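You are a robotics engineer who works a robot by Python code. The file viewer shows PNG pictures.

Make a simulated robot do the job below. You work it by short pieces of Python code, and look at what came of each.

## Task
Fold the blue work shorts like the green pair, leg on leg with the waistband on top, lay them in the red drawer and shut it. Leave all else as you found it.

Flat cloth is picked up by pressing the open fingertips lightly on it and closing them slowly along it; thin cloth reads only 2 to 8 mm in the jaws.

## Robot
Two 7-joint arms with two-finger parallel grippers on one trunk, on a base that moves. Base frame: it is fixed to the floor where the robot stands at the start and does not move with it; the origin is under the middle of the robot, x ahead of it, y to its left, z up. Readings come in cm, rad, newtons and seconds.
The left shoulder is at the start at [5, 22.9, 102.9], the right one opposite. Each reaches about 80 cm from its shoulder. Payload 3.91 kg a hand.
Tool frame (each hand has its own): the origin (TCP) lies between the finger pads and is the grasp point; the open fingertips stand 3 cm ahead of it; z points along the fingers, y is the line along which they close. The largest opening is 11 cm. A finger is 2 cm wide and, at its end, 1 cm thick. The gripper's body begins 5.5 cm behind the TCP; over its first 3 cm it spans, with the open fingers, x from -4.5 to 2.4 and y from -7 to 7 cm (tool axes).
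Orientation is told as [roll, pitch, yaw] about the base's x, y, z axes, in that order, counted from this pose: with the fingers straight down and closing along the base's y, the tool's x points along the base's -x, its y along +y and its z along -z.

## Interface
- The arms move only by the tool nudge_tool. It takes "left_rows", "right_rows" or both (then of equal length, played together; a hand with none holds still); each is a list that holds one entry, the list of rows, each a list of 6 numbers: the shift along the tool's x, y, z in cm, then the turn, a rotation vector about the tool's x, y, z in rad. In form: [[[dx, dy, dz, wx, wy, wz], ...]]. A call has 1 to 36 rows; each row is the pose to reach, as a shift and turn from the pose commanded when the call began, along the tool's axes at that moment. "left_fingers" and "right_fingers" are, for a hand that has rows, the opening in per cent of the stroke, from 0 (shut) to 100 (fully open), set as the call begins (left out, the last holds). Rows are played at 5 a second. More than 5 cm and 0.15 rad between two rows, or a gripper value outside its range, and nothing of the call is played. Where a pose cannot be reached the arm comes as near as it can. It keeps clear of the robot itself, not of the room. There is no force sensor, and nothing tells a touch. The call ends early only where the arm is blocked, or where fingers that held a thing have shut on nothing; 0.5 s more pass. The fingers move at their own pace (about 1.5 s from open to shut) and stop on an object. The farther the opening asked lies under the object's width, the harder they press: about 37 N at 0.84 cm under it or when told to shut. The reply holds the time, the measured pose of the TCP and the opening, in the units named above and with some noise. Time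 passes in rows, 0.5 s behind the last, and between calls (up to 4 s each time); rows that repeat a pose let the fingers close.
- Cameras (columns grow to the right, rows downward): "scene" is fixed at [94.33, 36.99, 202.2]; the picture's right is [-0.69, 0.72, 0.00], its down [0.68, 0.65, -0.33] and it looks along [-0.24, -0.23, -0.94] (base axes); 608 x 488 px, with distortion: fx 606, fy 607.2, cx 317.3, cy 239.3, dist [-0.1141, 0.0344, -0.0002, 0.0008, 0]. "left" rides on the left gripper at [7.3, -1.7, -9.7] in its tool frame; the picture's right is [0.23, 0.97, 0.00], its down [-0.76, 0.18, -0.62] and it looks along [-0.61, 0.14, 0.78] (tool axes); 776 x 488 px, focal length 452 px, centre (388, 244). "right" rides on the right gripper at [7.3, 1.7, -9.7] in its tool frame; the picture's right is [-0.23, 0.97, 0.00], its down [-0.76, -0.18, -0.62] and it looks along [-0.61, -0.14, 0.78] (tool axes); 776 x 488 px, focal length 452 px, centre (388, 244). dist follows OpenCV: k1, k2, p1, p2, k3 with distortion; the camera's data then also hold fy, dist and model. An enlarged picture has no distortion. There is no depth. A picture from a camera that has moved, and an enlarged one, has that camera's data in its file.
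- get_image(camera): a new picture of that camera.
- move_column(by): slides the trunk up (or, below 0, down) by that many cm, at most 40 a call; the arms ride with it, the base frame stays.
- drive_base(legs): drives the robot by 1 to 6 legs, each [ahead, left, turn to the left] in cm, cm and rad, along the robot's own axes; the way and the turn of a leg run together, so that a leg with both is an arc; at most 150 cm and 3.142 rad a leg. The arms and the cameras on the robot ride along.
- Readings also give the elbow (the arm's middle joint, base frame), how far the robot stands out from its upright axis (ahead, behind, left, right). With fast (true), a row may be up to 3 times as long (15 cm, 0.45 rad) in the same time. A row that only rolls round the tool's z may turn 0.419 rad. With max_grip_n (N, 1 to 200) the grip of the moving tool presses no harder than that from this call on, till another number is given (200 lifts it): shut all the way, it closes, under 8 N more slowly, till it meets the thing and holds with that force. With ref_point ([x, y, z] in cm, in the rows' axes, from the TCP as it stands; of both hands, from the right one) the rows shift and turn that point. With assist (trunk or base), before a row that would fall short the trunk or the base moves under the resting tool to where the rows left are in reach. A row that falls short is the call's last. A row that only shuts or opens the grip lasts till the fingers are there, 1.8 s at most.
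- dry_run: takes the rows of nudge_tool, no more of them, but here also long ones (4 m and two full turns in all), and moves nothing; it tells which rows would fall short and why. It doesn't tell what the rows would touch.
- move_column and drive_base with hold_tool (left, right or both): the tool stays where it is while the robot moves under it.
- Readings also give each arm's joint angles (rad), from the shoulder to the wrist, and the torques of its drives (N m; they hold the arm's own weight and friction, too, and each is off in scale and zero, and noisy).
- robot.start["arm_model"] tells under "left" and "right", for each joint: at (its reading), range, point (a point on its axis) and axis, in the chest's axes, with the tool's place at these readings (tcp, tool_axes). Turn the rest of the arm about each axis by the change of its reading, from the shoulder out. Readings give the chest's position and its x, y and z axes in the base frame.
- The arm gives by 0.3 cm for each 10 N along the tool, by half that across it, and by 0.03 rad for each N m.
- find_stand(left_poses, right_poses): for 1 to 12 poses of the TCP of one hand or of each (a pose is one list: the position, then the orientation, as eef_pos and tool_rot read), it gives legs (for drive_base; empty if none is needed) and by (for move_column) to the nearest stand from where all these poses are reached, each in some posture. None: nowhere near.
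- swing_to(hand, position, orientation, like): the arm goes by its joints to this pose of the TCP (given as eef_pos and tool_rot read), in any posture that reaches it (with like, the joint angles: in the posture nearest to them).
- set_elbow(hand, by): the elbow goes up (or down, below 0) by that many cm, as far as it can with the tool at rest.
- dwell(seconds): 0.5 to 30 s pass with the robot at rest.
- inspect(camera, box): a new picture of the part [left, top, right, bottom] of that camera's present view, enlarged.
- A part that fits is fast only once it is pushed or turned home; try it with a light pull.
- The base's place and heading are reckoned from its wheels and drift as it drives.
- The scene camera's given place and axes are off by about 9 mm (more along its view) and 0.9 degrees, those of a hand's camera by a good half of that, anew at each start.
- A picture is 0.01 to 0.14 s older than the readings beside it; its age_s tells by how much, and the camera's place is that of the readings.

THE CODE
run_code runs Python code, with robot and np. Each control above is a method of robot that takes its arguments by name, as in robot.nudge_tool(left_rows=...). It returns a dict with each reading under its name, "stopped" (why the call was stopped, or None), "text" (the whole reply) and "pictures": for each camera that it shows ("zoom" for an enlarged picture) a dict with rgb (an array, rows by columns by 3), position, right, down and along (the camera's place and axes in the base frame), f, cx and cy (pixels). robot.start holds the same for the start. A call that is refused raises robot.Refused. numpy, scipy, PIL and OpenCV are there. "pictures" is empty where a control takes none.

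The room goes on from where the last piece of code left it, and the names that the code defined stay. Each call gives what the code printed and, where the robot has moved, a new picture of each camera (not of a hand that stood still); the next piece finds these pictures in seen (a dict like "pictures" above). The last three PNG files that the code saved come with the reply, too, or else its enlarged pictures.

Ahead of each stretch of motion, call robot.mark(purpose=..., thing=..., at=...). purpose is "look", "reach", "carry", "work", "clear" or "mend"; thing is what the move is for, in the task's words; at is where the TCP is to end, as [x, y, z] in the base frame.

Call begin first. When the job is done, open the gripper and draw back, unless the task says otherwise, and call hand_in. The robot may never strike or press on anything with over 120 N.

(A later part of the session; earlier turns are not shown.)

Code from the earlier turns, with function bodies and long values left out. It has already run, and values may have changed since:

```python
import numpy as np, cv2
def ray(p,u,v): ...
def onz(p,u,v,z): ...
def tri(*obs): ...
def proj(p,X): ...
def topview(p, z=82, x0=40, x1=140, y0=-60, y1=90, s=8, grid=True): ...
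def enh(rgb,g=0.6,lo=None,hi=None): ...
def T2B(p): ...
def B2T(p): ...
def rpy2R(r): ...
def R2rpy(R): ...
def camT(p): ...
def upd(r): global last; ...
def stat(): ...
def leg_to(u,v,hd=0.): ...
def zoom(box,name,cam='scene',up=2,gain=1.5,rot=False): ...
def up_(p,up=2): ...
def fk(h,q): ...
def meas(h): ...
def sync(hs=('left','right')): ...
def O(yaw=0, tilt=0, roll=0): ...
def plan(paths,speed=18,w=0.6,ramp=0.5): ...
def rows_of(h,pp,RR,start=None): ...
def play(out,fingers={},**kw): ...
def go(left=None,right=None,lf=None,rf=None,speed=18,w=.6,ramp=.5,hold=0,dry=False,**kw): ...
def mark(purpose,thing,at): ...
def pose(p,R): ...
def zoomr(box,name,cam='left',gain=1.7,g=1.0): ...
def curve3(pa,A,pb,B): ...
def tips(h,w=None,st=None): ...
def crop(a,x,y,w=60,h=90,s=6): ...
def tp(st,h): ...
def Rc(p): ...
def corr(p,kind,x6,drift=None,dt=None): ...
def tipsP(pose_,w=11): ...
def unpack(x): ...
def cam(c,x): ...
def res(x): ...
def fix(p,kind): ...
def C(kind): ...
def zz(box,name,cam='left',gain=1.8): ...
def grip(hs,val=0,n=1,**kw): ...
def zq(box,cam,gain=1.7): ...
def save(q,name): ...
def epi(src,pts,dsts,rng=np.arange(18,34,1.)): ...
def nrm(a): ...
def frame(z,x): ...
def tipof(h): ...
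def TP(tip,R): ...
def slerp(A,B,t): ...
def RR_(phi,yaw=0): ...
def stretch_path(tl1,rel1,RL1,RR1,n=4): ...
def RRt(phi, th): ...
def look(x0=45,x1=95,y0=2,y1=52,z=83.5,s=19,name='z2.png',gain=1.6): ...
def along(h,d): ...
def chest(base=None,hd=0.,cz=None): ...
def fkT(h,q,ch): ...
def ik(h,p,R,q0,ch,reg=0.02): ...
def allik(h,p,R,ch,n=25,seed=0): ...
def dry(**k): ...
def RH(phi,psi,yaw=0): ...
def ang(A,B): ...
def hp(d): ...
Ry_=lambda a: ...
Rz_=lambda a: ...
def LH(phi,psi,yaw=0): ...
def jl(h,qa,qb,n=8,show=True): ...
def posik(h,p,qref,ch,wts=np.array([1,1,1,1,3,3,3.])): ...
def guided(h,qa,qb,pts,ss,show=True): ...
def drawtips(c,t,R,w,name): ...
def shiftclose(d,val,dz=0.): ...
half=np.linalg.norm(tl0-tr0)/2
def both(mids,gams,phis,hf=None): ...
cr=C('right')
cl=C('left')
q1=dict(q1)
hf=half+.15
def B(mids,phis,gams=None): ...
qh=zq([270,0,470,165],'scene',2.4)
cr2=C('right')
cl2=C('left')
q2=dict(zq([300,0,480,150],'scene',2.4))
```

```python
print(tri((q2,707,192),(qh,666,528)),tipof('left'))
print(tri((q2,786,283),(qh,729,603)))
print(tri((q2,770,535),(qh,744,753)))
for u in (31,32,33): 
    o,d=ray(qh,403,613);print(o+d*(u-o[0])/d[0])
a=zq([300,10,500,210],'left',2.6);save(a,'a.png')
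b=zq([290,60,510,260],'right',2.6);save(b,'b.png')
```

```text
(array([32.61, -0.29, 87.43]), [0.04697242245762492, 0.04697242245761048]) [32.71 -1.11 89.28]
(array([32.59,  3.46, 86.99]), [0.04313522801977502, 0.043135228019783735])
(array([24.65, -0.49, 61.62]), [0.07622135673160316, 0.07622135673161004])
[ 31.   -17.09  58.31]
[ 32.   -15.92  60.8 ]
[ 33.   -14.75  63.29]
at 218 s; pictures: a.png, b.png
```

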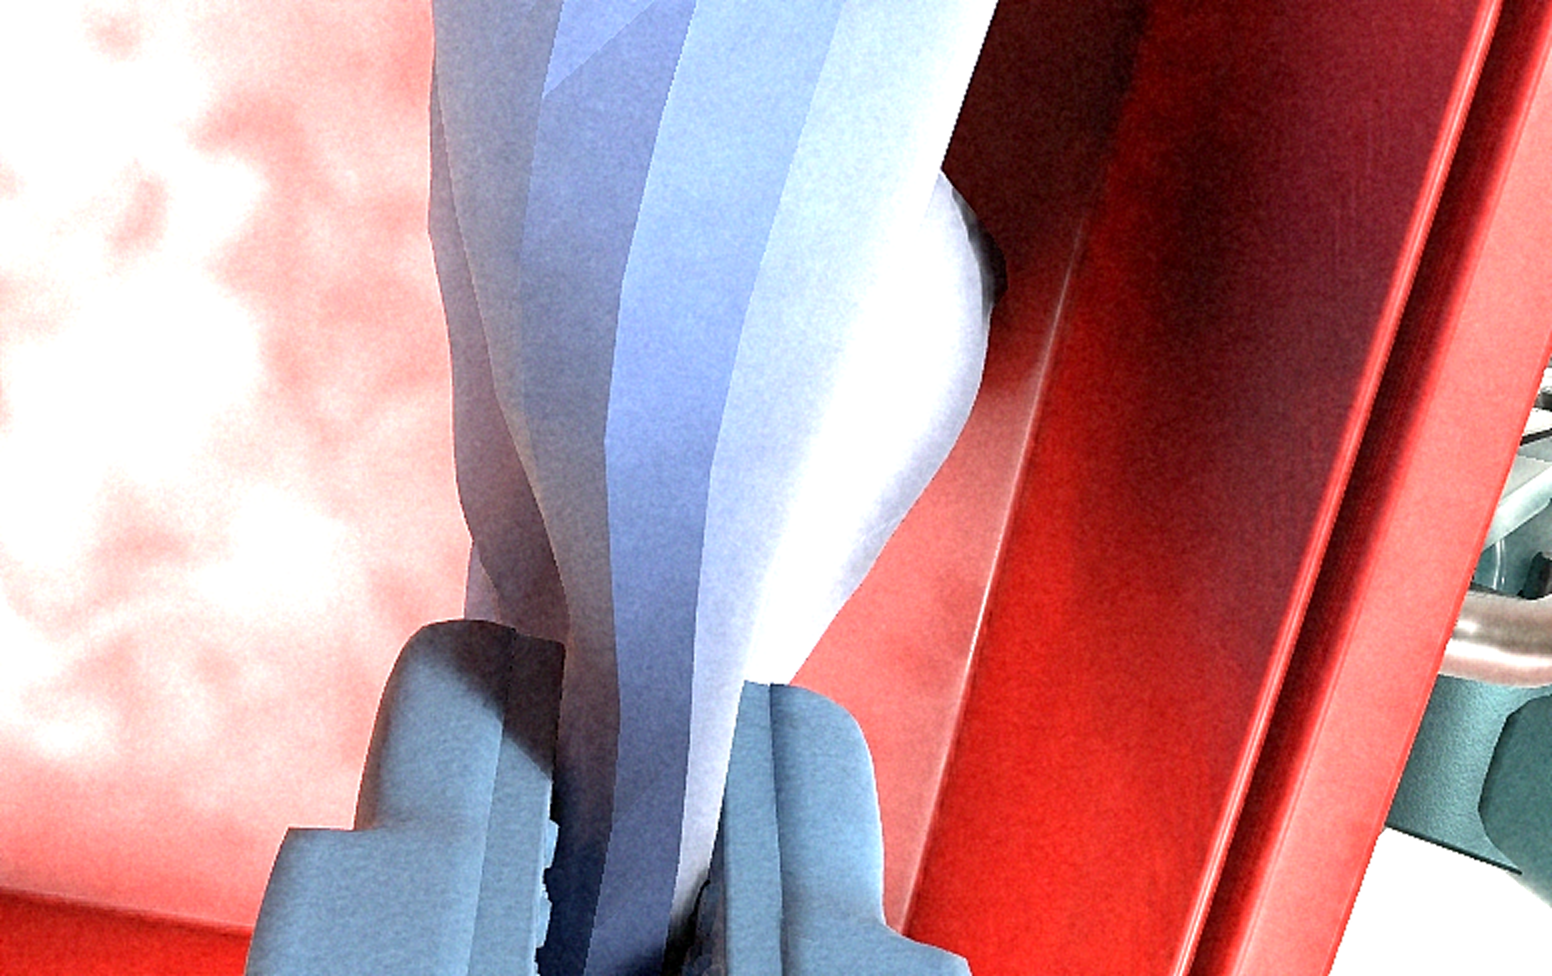

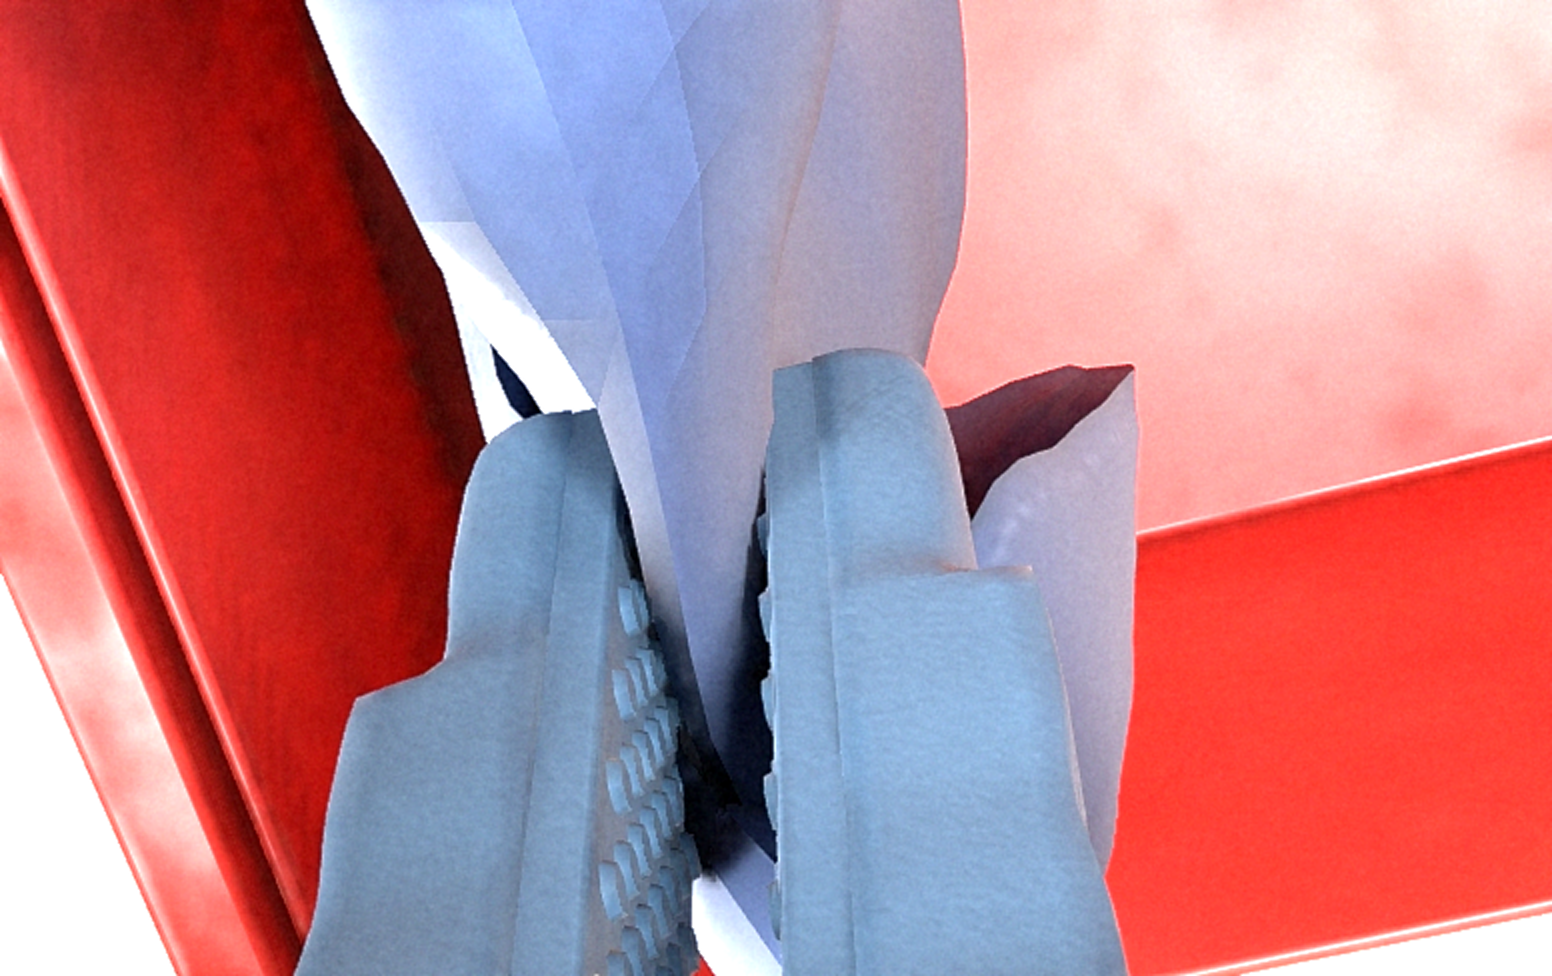

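```python
ZF=62.2
P=B([[27.5,-11,ZF+27.6],[29.3,-11,ZF+25],[33.7,-11,ZF+22],[37,-11,ZF+18.7]],[0,0,0,0])
Pall=B([[27.5,-11,ZF+27.6],[29.3,-11,ZF+25],[33.7,-11,ZF+22],[37,-11,ZF+18.7],[42,-9.5,ZF+16.5],[47,-8,ZF+13.2],[51.5,-7,ZF+8.8],[55,-7,ZF+5],[57.8,-7,ZF+2.8],[59.5,-7,ZF+1.7]],[0,0,0,0,0,9,20,27,30,30])
t=dry(**Pall,speed=7);print(t)
if 'every row' in t:
    go(**P,speed=[5,5,7,7],ramp=.6);stat()
    qh=zq([260,5,460,170],'scene',2.4);save(qh,'zs.png')
```

```text
every row is in reach
left at [37.   -1.2  83.81] err [-0.01  0.   -0.04] aerr 0.002 w 0.87
right at [ 37.01 -20.86  83.8 ] err [ 0.02 -0.06 -0.05] aerr 0.002 w 0.72
left T [37.   -1.2  83.81] rpy [0.   0.17 1.55] w 0.87 elb [ 27.93  26.35 117.81] q [2.028, 0.396, -2.227, 1.904, -1.204, 0.855, -0.344]
right T [ 37.01 -20.86  83.8 ] rpy [ 0.    0.18 -1.59] w 0.72 elb [ 22.9  -50.35  97.48] q [1.171, 0.777, -1.208, 1.993, -1.728, 1.59, -0.405]
base T [-4.03 -6.7 ] -0.004 chest z 105.97 stopped None t 222.4 [47.0, 30.0, 40.0, 50.0]
at 223 s; pictures: scene, right, left, zs.png
```

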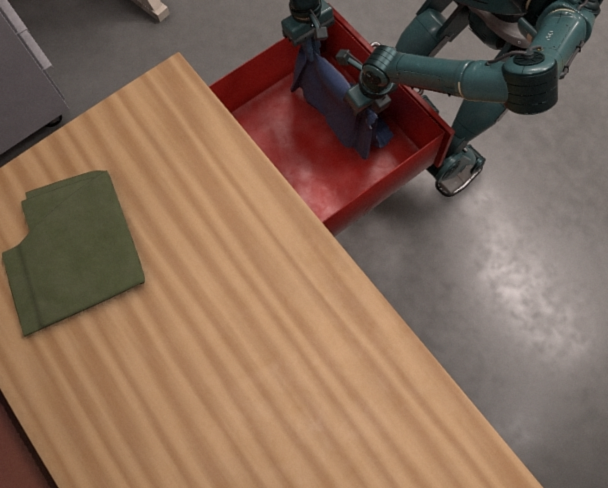

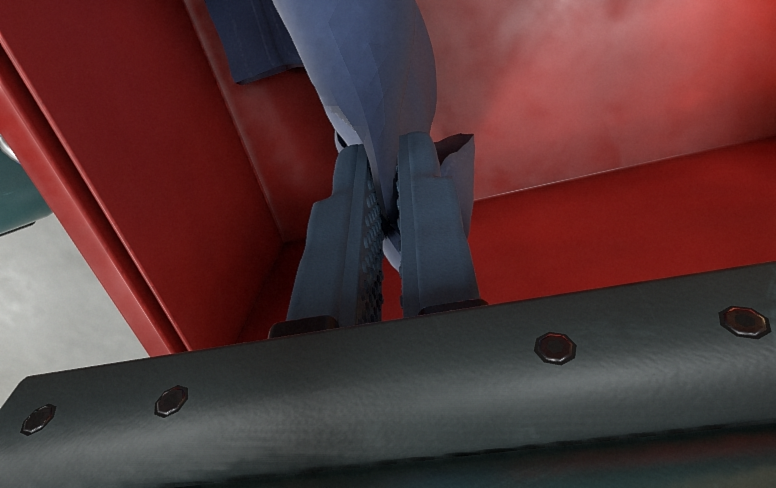

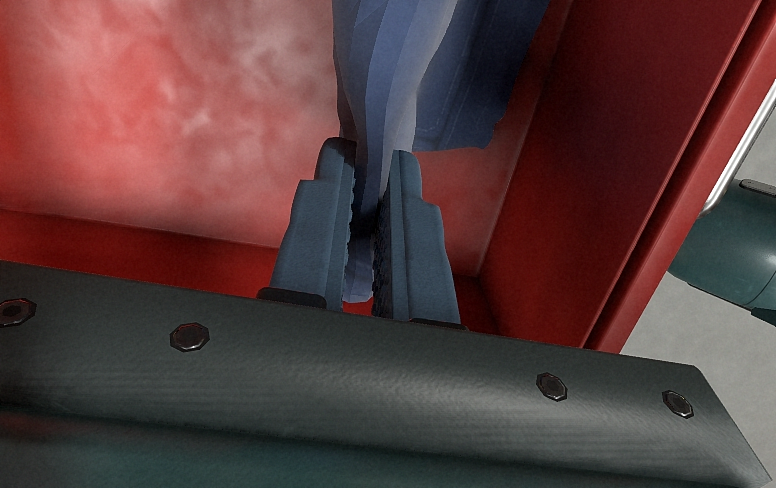

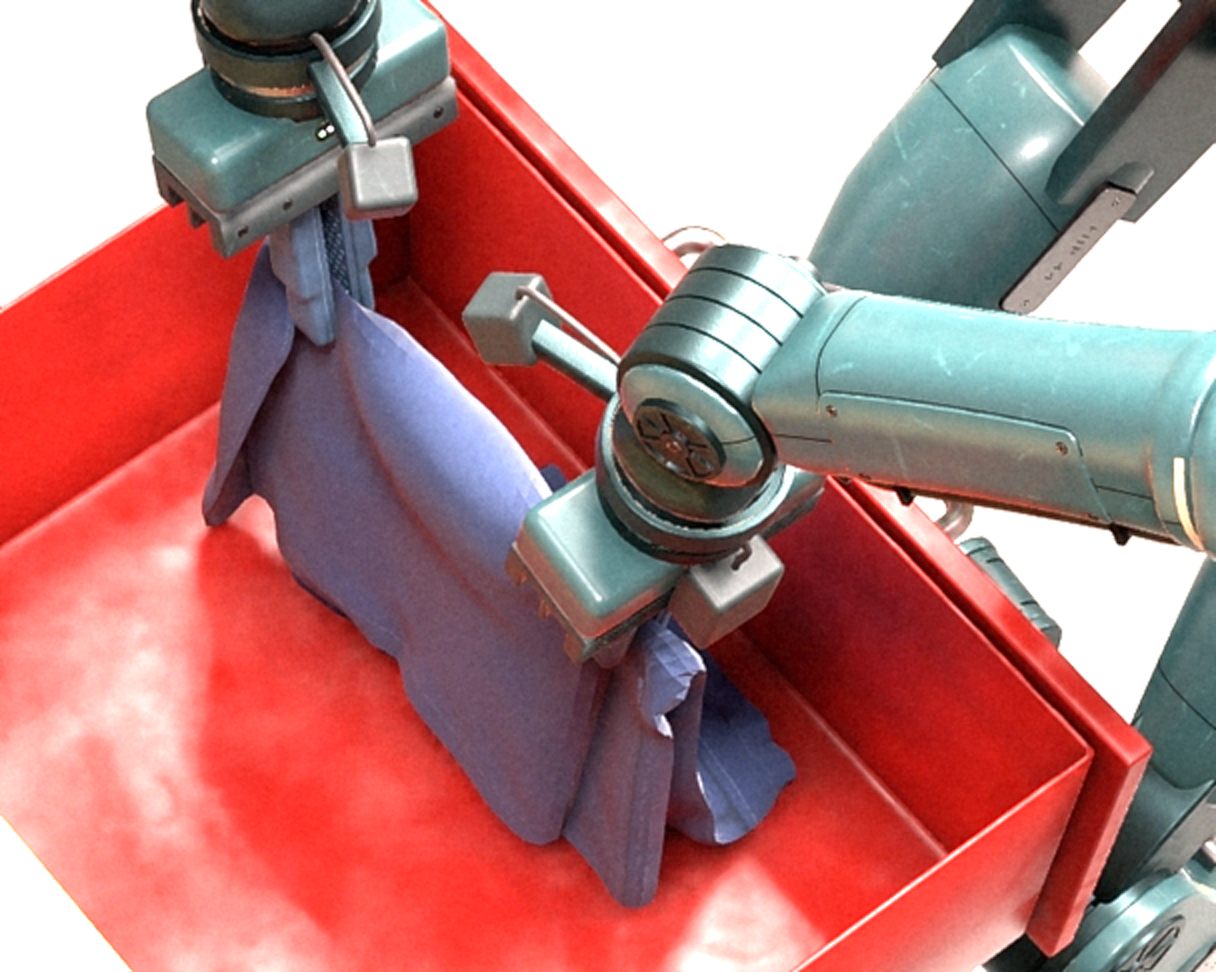

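```python
cr=C('right');cl=C('left')
print('band corners',onz(cr,237,83,ZF+.8),onz(cl,488,147,ZF+.8))
go(**B([[37.6,-10.9,ZF+17.2],[40.2,-10,ZF+16.4],[43.5,-8.7,ZF+15.4],[46,-7.8,ZF+14.1]],[0,0,0,4]),speed=6,ramp=.5);stat()
qh=zq([240,20,440,185],'scene',2.4);save(qh,'zs.png')
```

```text
band corners [ 26.13 -18.24  63.  ] [27.26  0.97 63.  ]
left at [45.8   1.98 79.21] err [-0.01 -0.02 -0.04] aerr 0.005 w 0.87
right at [ 45.76 -17.6   79.19] err [-0.03 -0.   -0.06] aerr 0.006 w 0.72
left T [45.8   1.98 79.21] rpy [-0.07  0.18  1.54] w 0.87 elb [ 29.43  27.17 112.01] q [1.824, 0.426, -2.192, 1.597, -1.274, 0.878, -0.583]
right T [ 45.76 -17.6   79.19] rpy [ 0.07  0.17 -1.57] w 0.72 elb [ 26.35 -44.79  95.89] q [1.173, 0.56, -1.272, 1.614, -1.864, 1.48, -0.578]
base T [-4.03 -6.7 ] -0.004 chest z 105.88 stopped None t 225.8 [55.0, 30.0, 42.0, 44.0]
at 226 s; pictures: scene, right, left, zs.png
```

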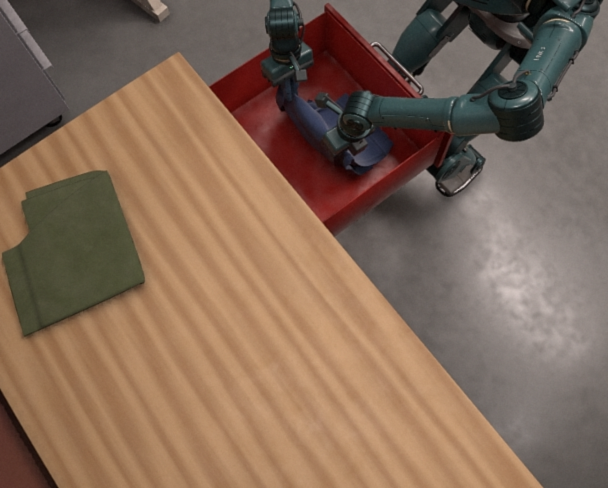

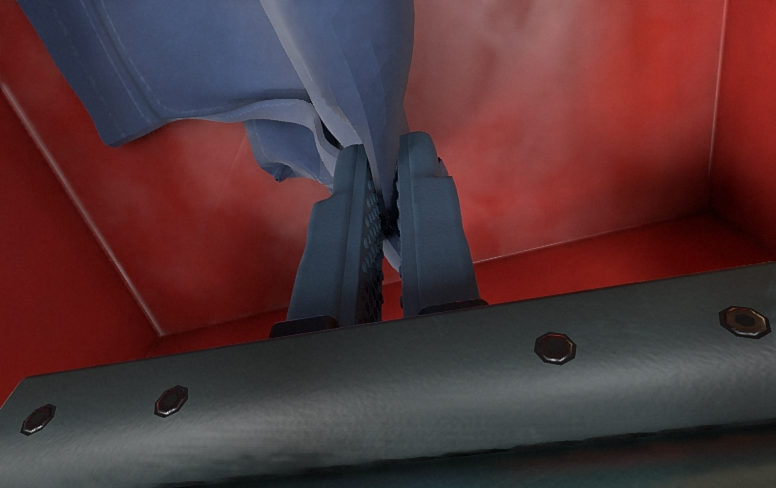

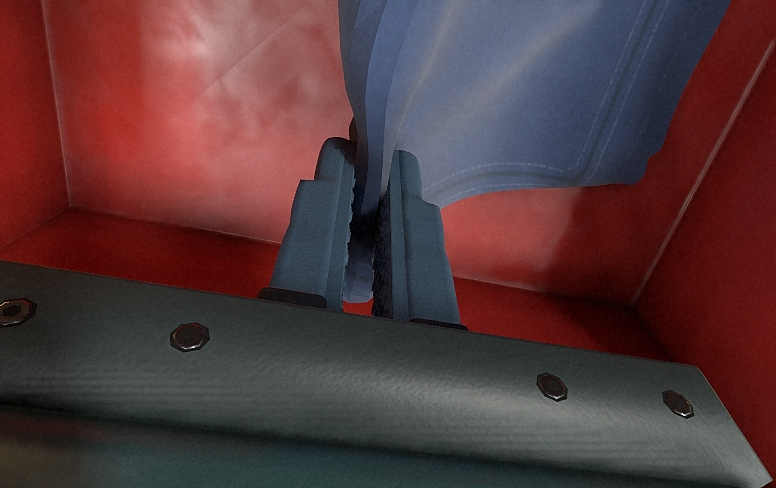

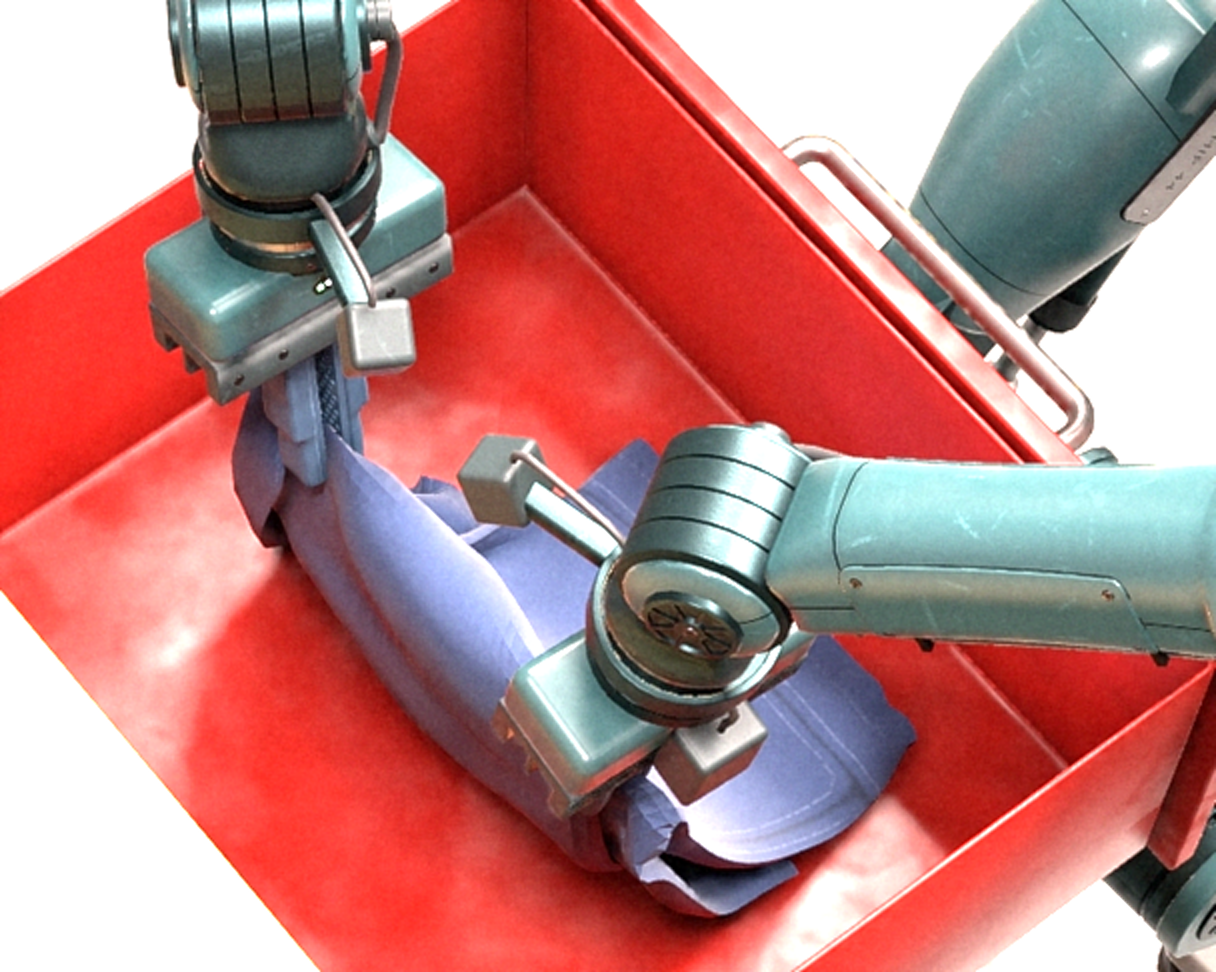

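```python
cr=C('right');cl=C('left')
print('fin tip',onz(qh,268,546,ZF+.3),'top-leg corner',onz(qh,420,480,ZF+1),onz(cr,279,180,ZF+1),'band R',onz(qh,642,440,ZF+.8),onz(cr,112,147,ZF+.8),'hem L',onz(qh,795,868,ZF+.5))
z1=zq([262,72,332,132],'scene',3);save(z1,'zs.png')
b=zq([220,60,480,260],'right',2.6);save(b,'b.png')
```

```text
fin tip [ 45.4  -21.57  62.5 ] top-leg corner [ 38.19 -19.74  63.2 ] [ 38.33 -20.74  63.2 ] band R [ 28.9  -15.35  63.  ] [ 29.33 -16.4   63.  ] hem L [36.84  5.31 62.7 ]
at 226 s; pictures: zs.png, b.png
```

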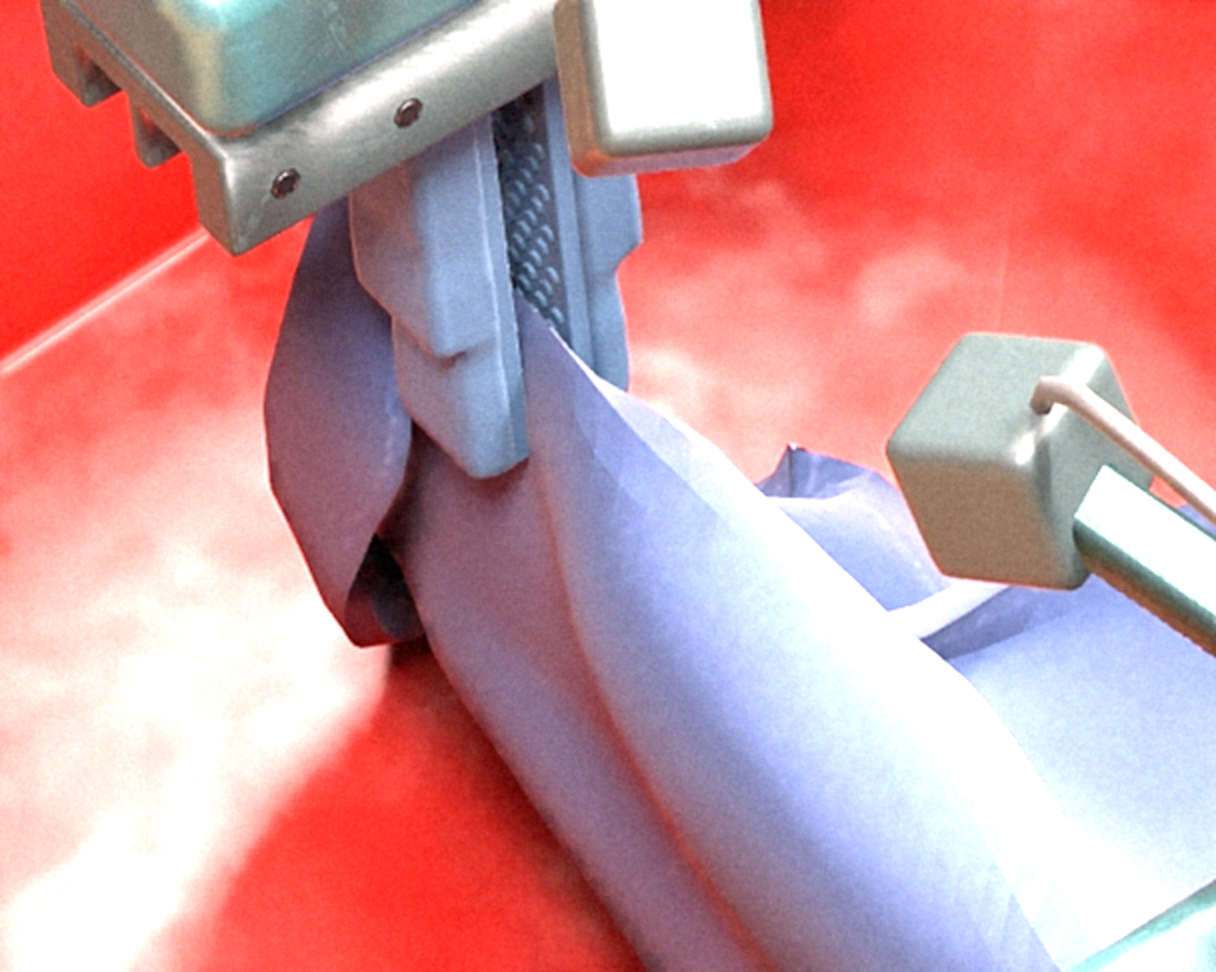

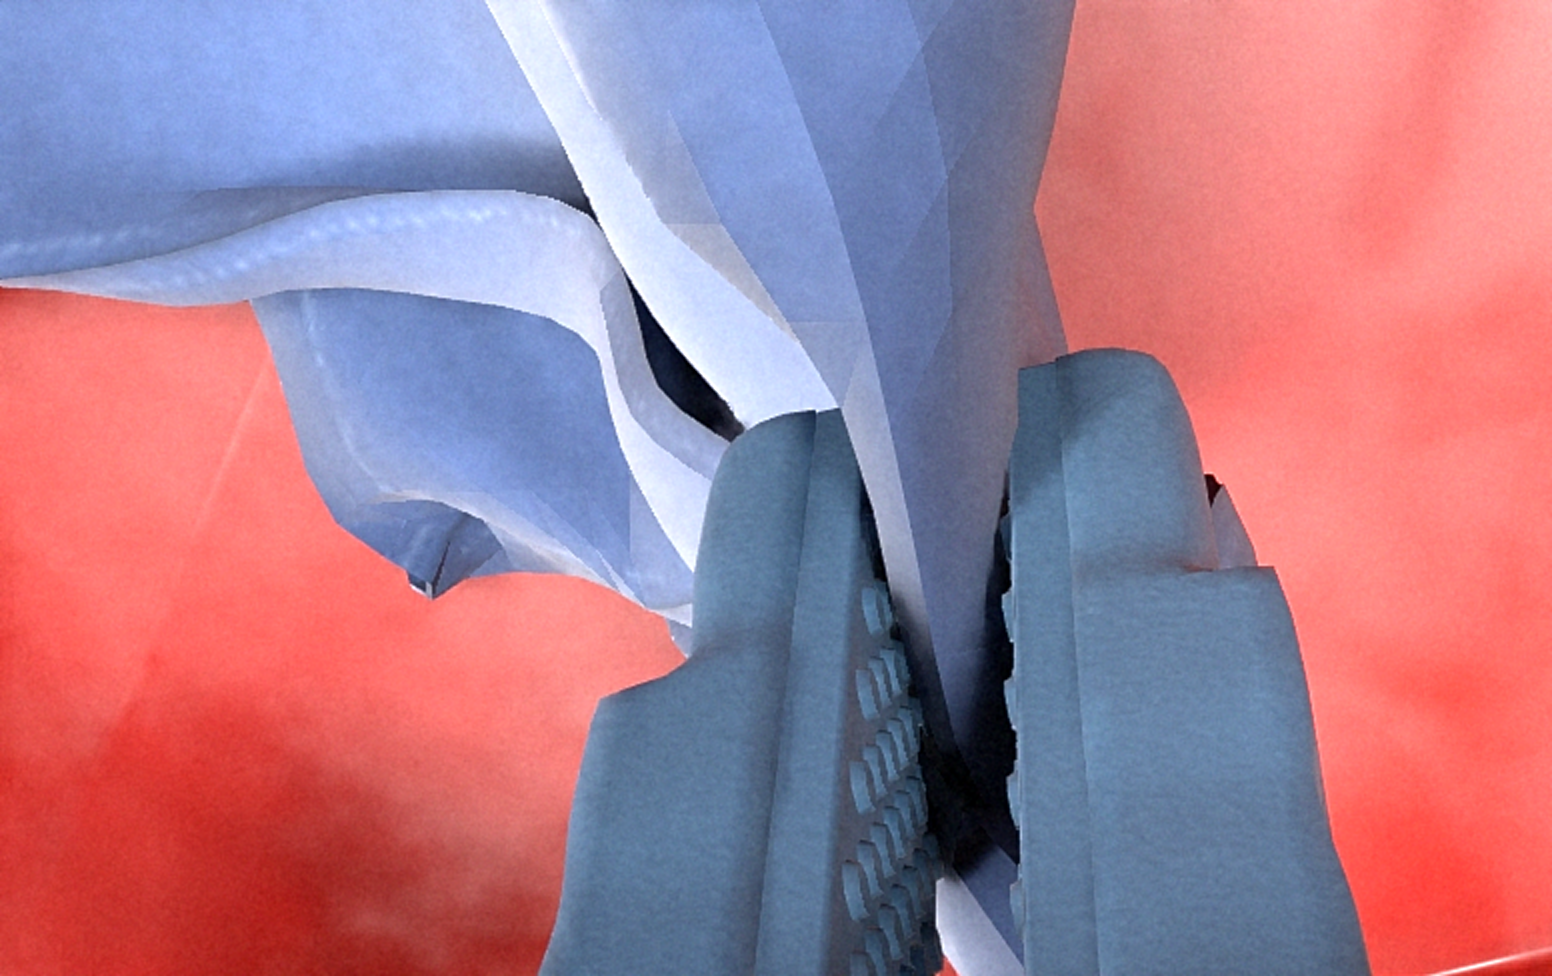

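```python
mark('mend','blue work shorts',[37,-13.5,84])
P=B([[40.5,-9,ZF+19.2],[34,-11.7,ZF+25.3],[29.5,-13.2,ZF+27.9],[27.6,-13.5,ZF+27.4],[29.3,-13.5,ZF+25],[33.7,-13.5,ZF+22],[37,-13.5,ZF+18.7]],[0]*7)
t=dry(**P,speed=7);print(t)
if 'every row' in t:
    go(**P,speed=[9,9,7,4,4.5,7,7],ramp=.6);stat()
    qh=zq([250,0,450,165],'scene',2.4);save(qh,'zs.png')
    z1=zq([262,22,342,102],'scene',3);save(z1,'a.png')
```

```text
every row is in reach
left at [37.02 -3.7  83.8 ] err [ 0.01 -0.   -0.05] aerr 0.003 w 0.87
right at [ 37.   -23.32  83.8 ] err [ 0.01 -0.03 -0.05] aerr 0.005 w 0.72
left T [37.02 -3.7  83.8 ] rpy [0.   0.18 1.56] w 0.87 elb [ 28.84  24.94 116.52] q [1.97, 0.353, -2.152, 1.864, -1.241, 0.897, -0.283]
right T [ 37.   -23.32  83.8 ] rpy [-0.01  0.17 -1.59] w 0.72 elb [ 21.41 -51.76  97.49] q [1.141, 0.84, -1.166, 2.002, -1.714, 1.602, -0.464]
base T [-4.03 -6.7 ] -0.004 chest z 105.93 stopped None t 232.3 [47.0, 30.0, 39.0, 51.0]
at 233 s; pictures: scene, right, left, zs.png, a.png
```

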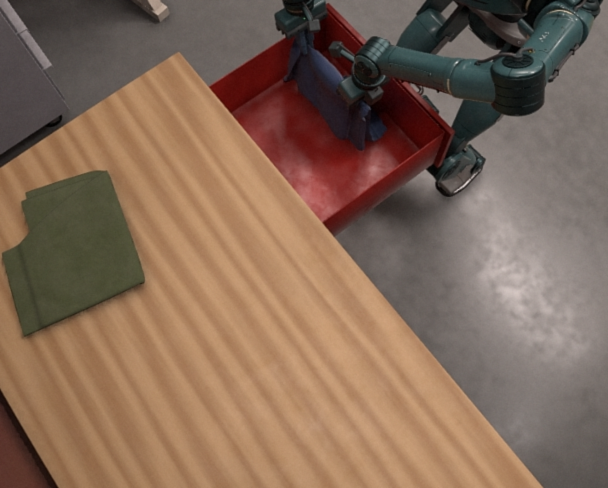

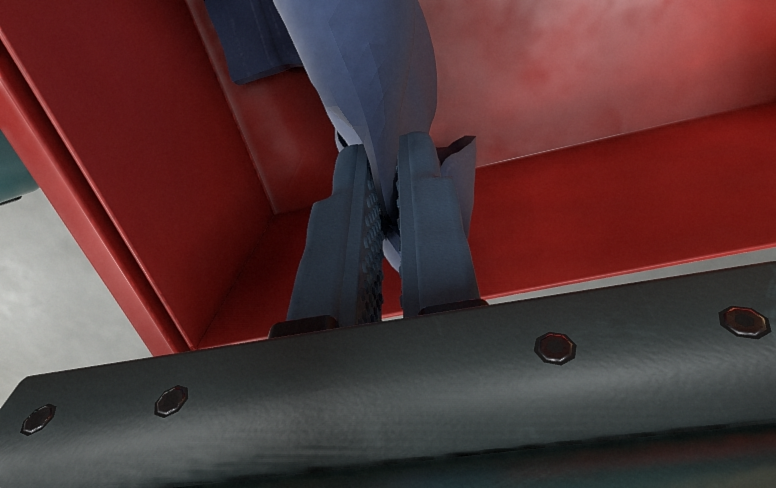

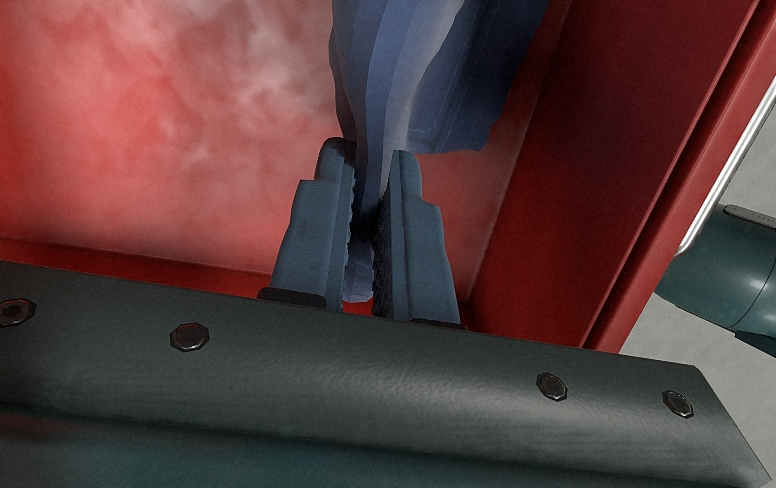

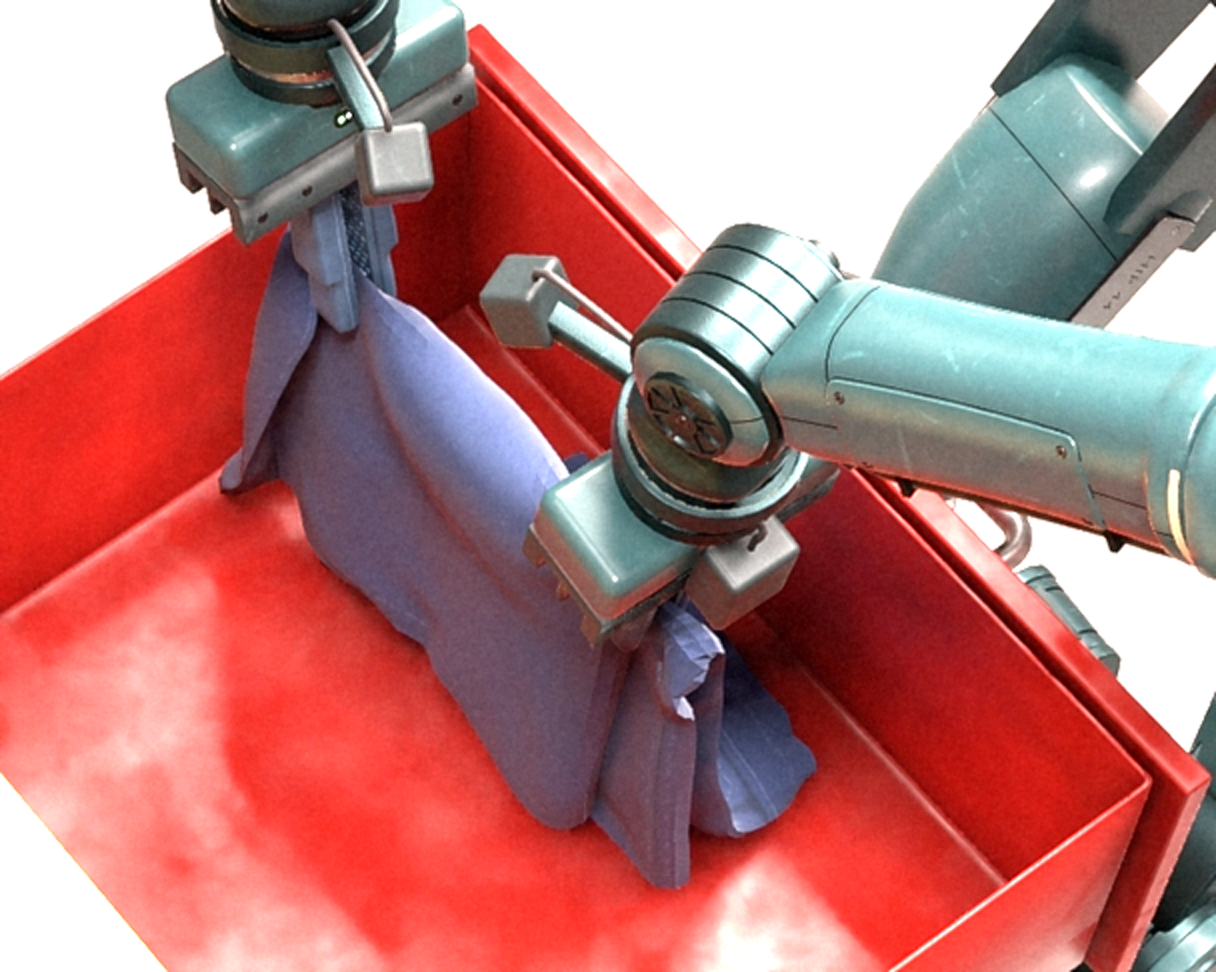

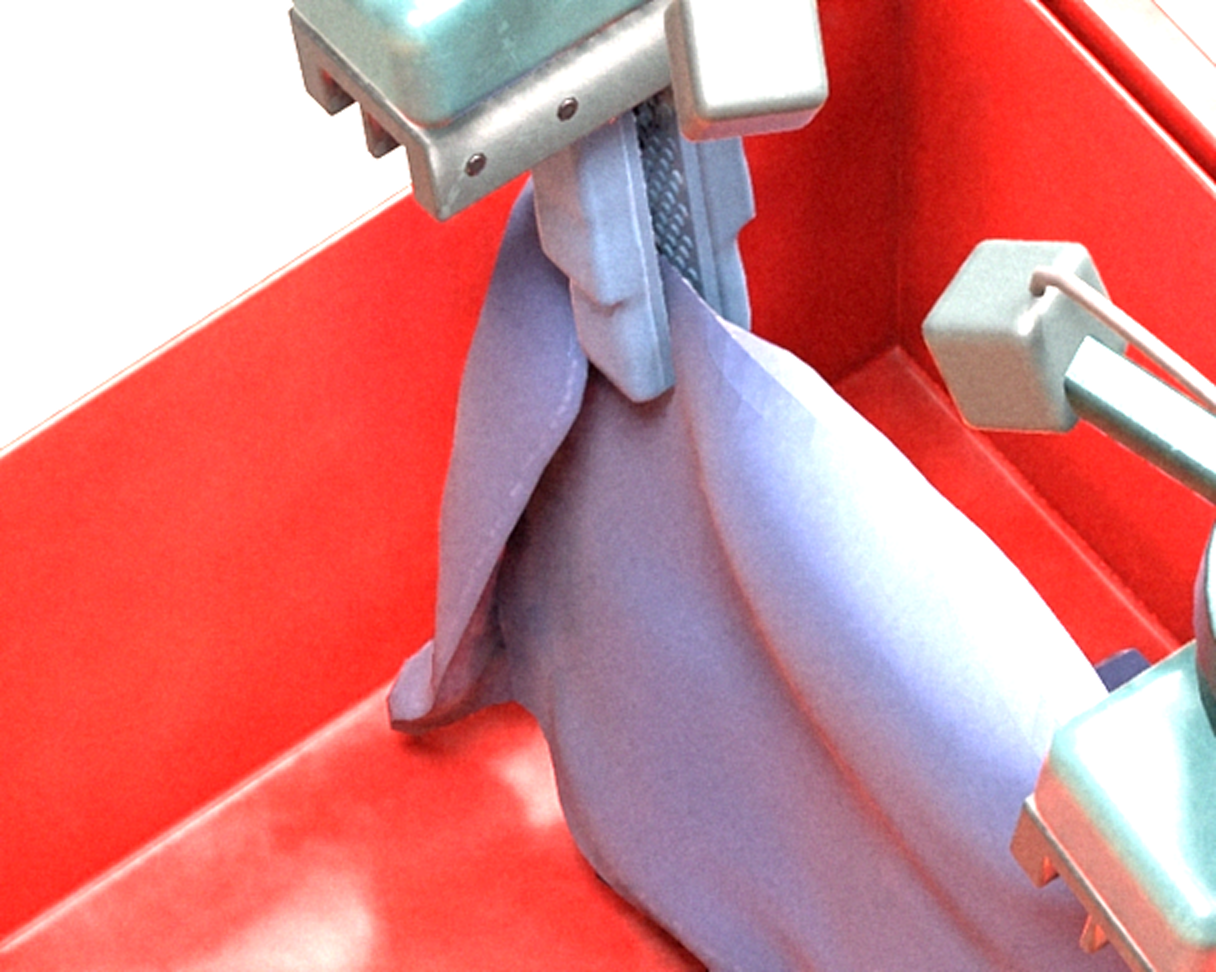

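```python
def Broll(mids,phis,dzs):
    P=B(mids,phis)
    return dict(left=[(p+[0,0,d],R) for (p,R),d in zip(P['left'],dzs)],right=[(p-[0,0,d],R) for (p,R),d in zip(P['right'],dzs)])
P=Broll([[37.1,-13,ZF+18.0],[37.8,-10,ZF+17.2],[39.2,-7,ZF+16.4],[42,-4.8,ZF+15.5]],[0]*4,[.25,.5,.5,.4])
go(**P,speed=5,ramp=.5);stat()
qh=zq([255,20,455,185],'scene',2.4);save(qh,'zs.png')
z1=zq([268,55,348,135],'scene',3);save(z1,'a.png')
```

```text
left at [41.93  5.01 81.02] err [-0.07  0.01 -0.03] aerr 0.005 w 0.87
right at [ 41.94 -14.62  80.23] err [-0.05 -0.02 -0.02] aerr 0.005 w 0.72
left T [41.93  5.01 81.02] rpy [0.   0.18 1.56] w 0.87 elb [ 27.31  30.6  113.71] q [1.904, 0.546, -2.218, 1.758, -1.236, 0.922, -0.583]
right T [ 41.94 -14.62  80.23] rpy [-0.01  0.17 -1.59] w 0.72 elb [ 26.8  -43.62  95.2 ] q [1.157, 0.517, -1.25, 1.703, -1.833, 1.562, -0.449]
base T [-4.03 -6.7 ] -0.004 chest z 105.87 stopped None t 236.7 [52.0, 30.0, 45.0, 43.0]
at 237 s; pictures: scene, right, left, zs.png, a.png
```

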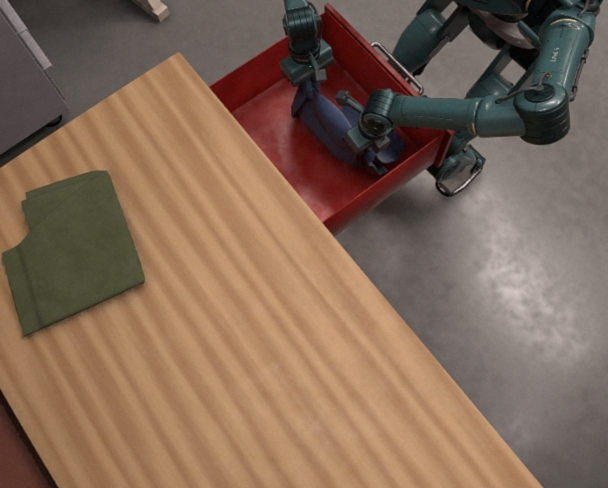

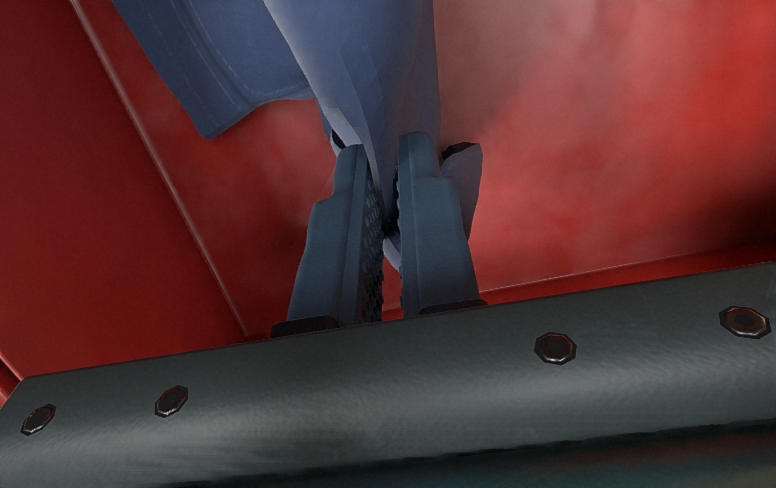

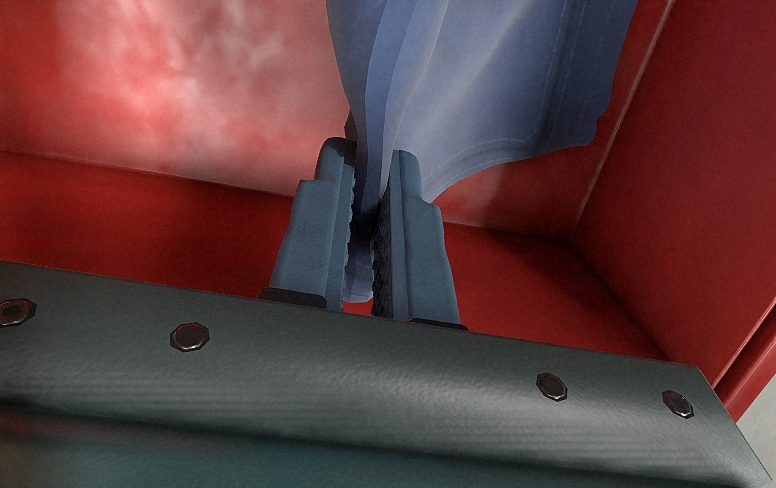

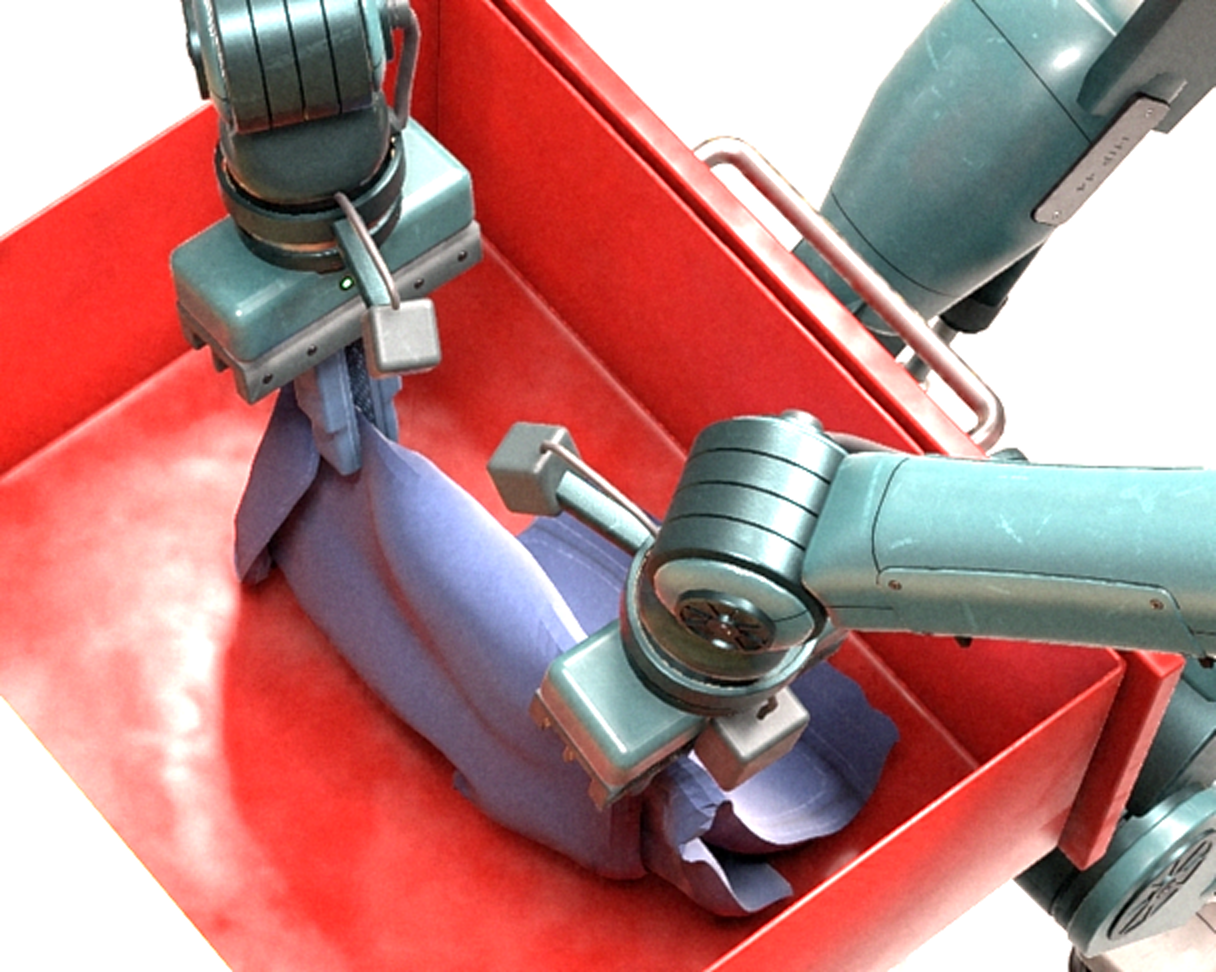

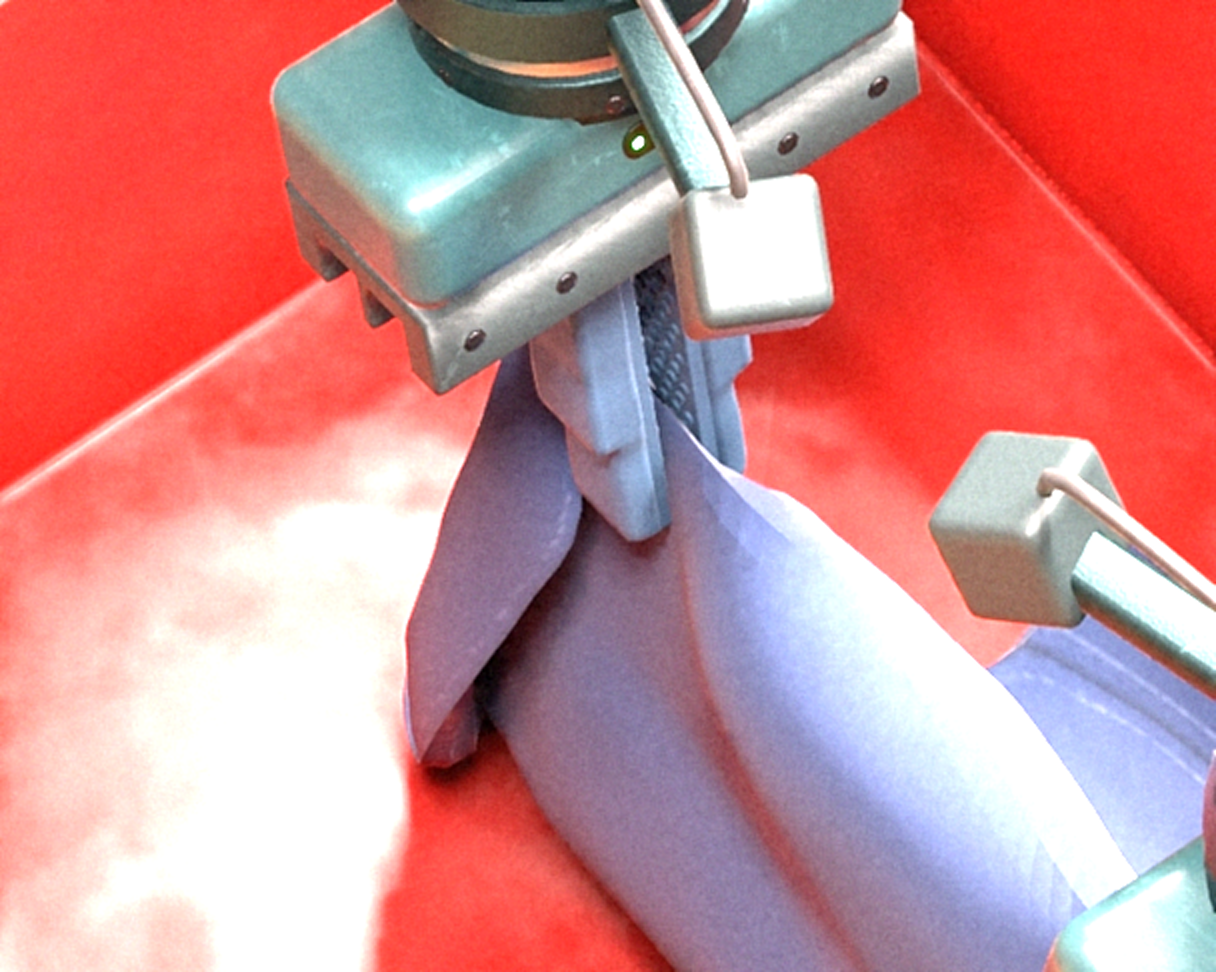

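```python
mark('carry','blue work shorts',[57,-5,66])
P=Broll([[46,-4.5,ZF+14.6],[50,-4.3,ZF+12.4],[52.5,-4.3,ZF+9.5]],[0,6,15],[.4,.3,.2])
go(**P,speed=7,ramp=.5);stat()
qh=zq([235,40,435,205],'scene',2.4);save(qh,'zs.png')
z1=zq([250,85,330,165],'scene',3);save(z1,'a.png')
```

```text
left at [51.69  5.49 74.72] err [-0.05 -0.02 -0.03] aerr 0.007 w 0.84
right at [ 51.68 -14.18  74.3 ] err [-0.05 -0.09 -0.05] aerr 0.010 w 0.72
left T [51.69  5.49 74.72] rpy [-0.26  0.17  1.51] w 0.84 elb [ 29.63  27.89 108.41] q [1.698, 0.452, -2.211, 1.456, -1.489, 0.716, -0.616]
right T [ 51.68 -14.18  74.3 ] rpy [ 0.26  0.17 -1.54] w 0.72 elb [ 27.63 -40.38  93.8 ] q [1.127, 0.405, -1.328, 1.388, -2.086, 1.265, -0.628]
base T [-4.03 -6.7 ] -0.004 chest z 105.91 stopped None t 239.4 [60.0, 30.0, 42.0, 40.0]
at 239 s; pictures: scene, right, left, zs.png, a.png
```

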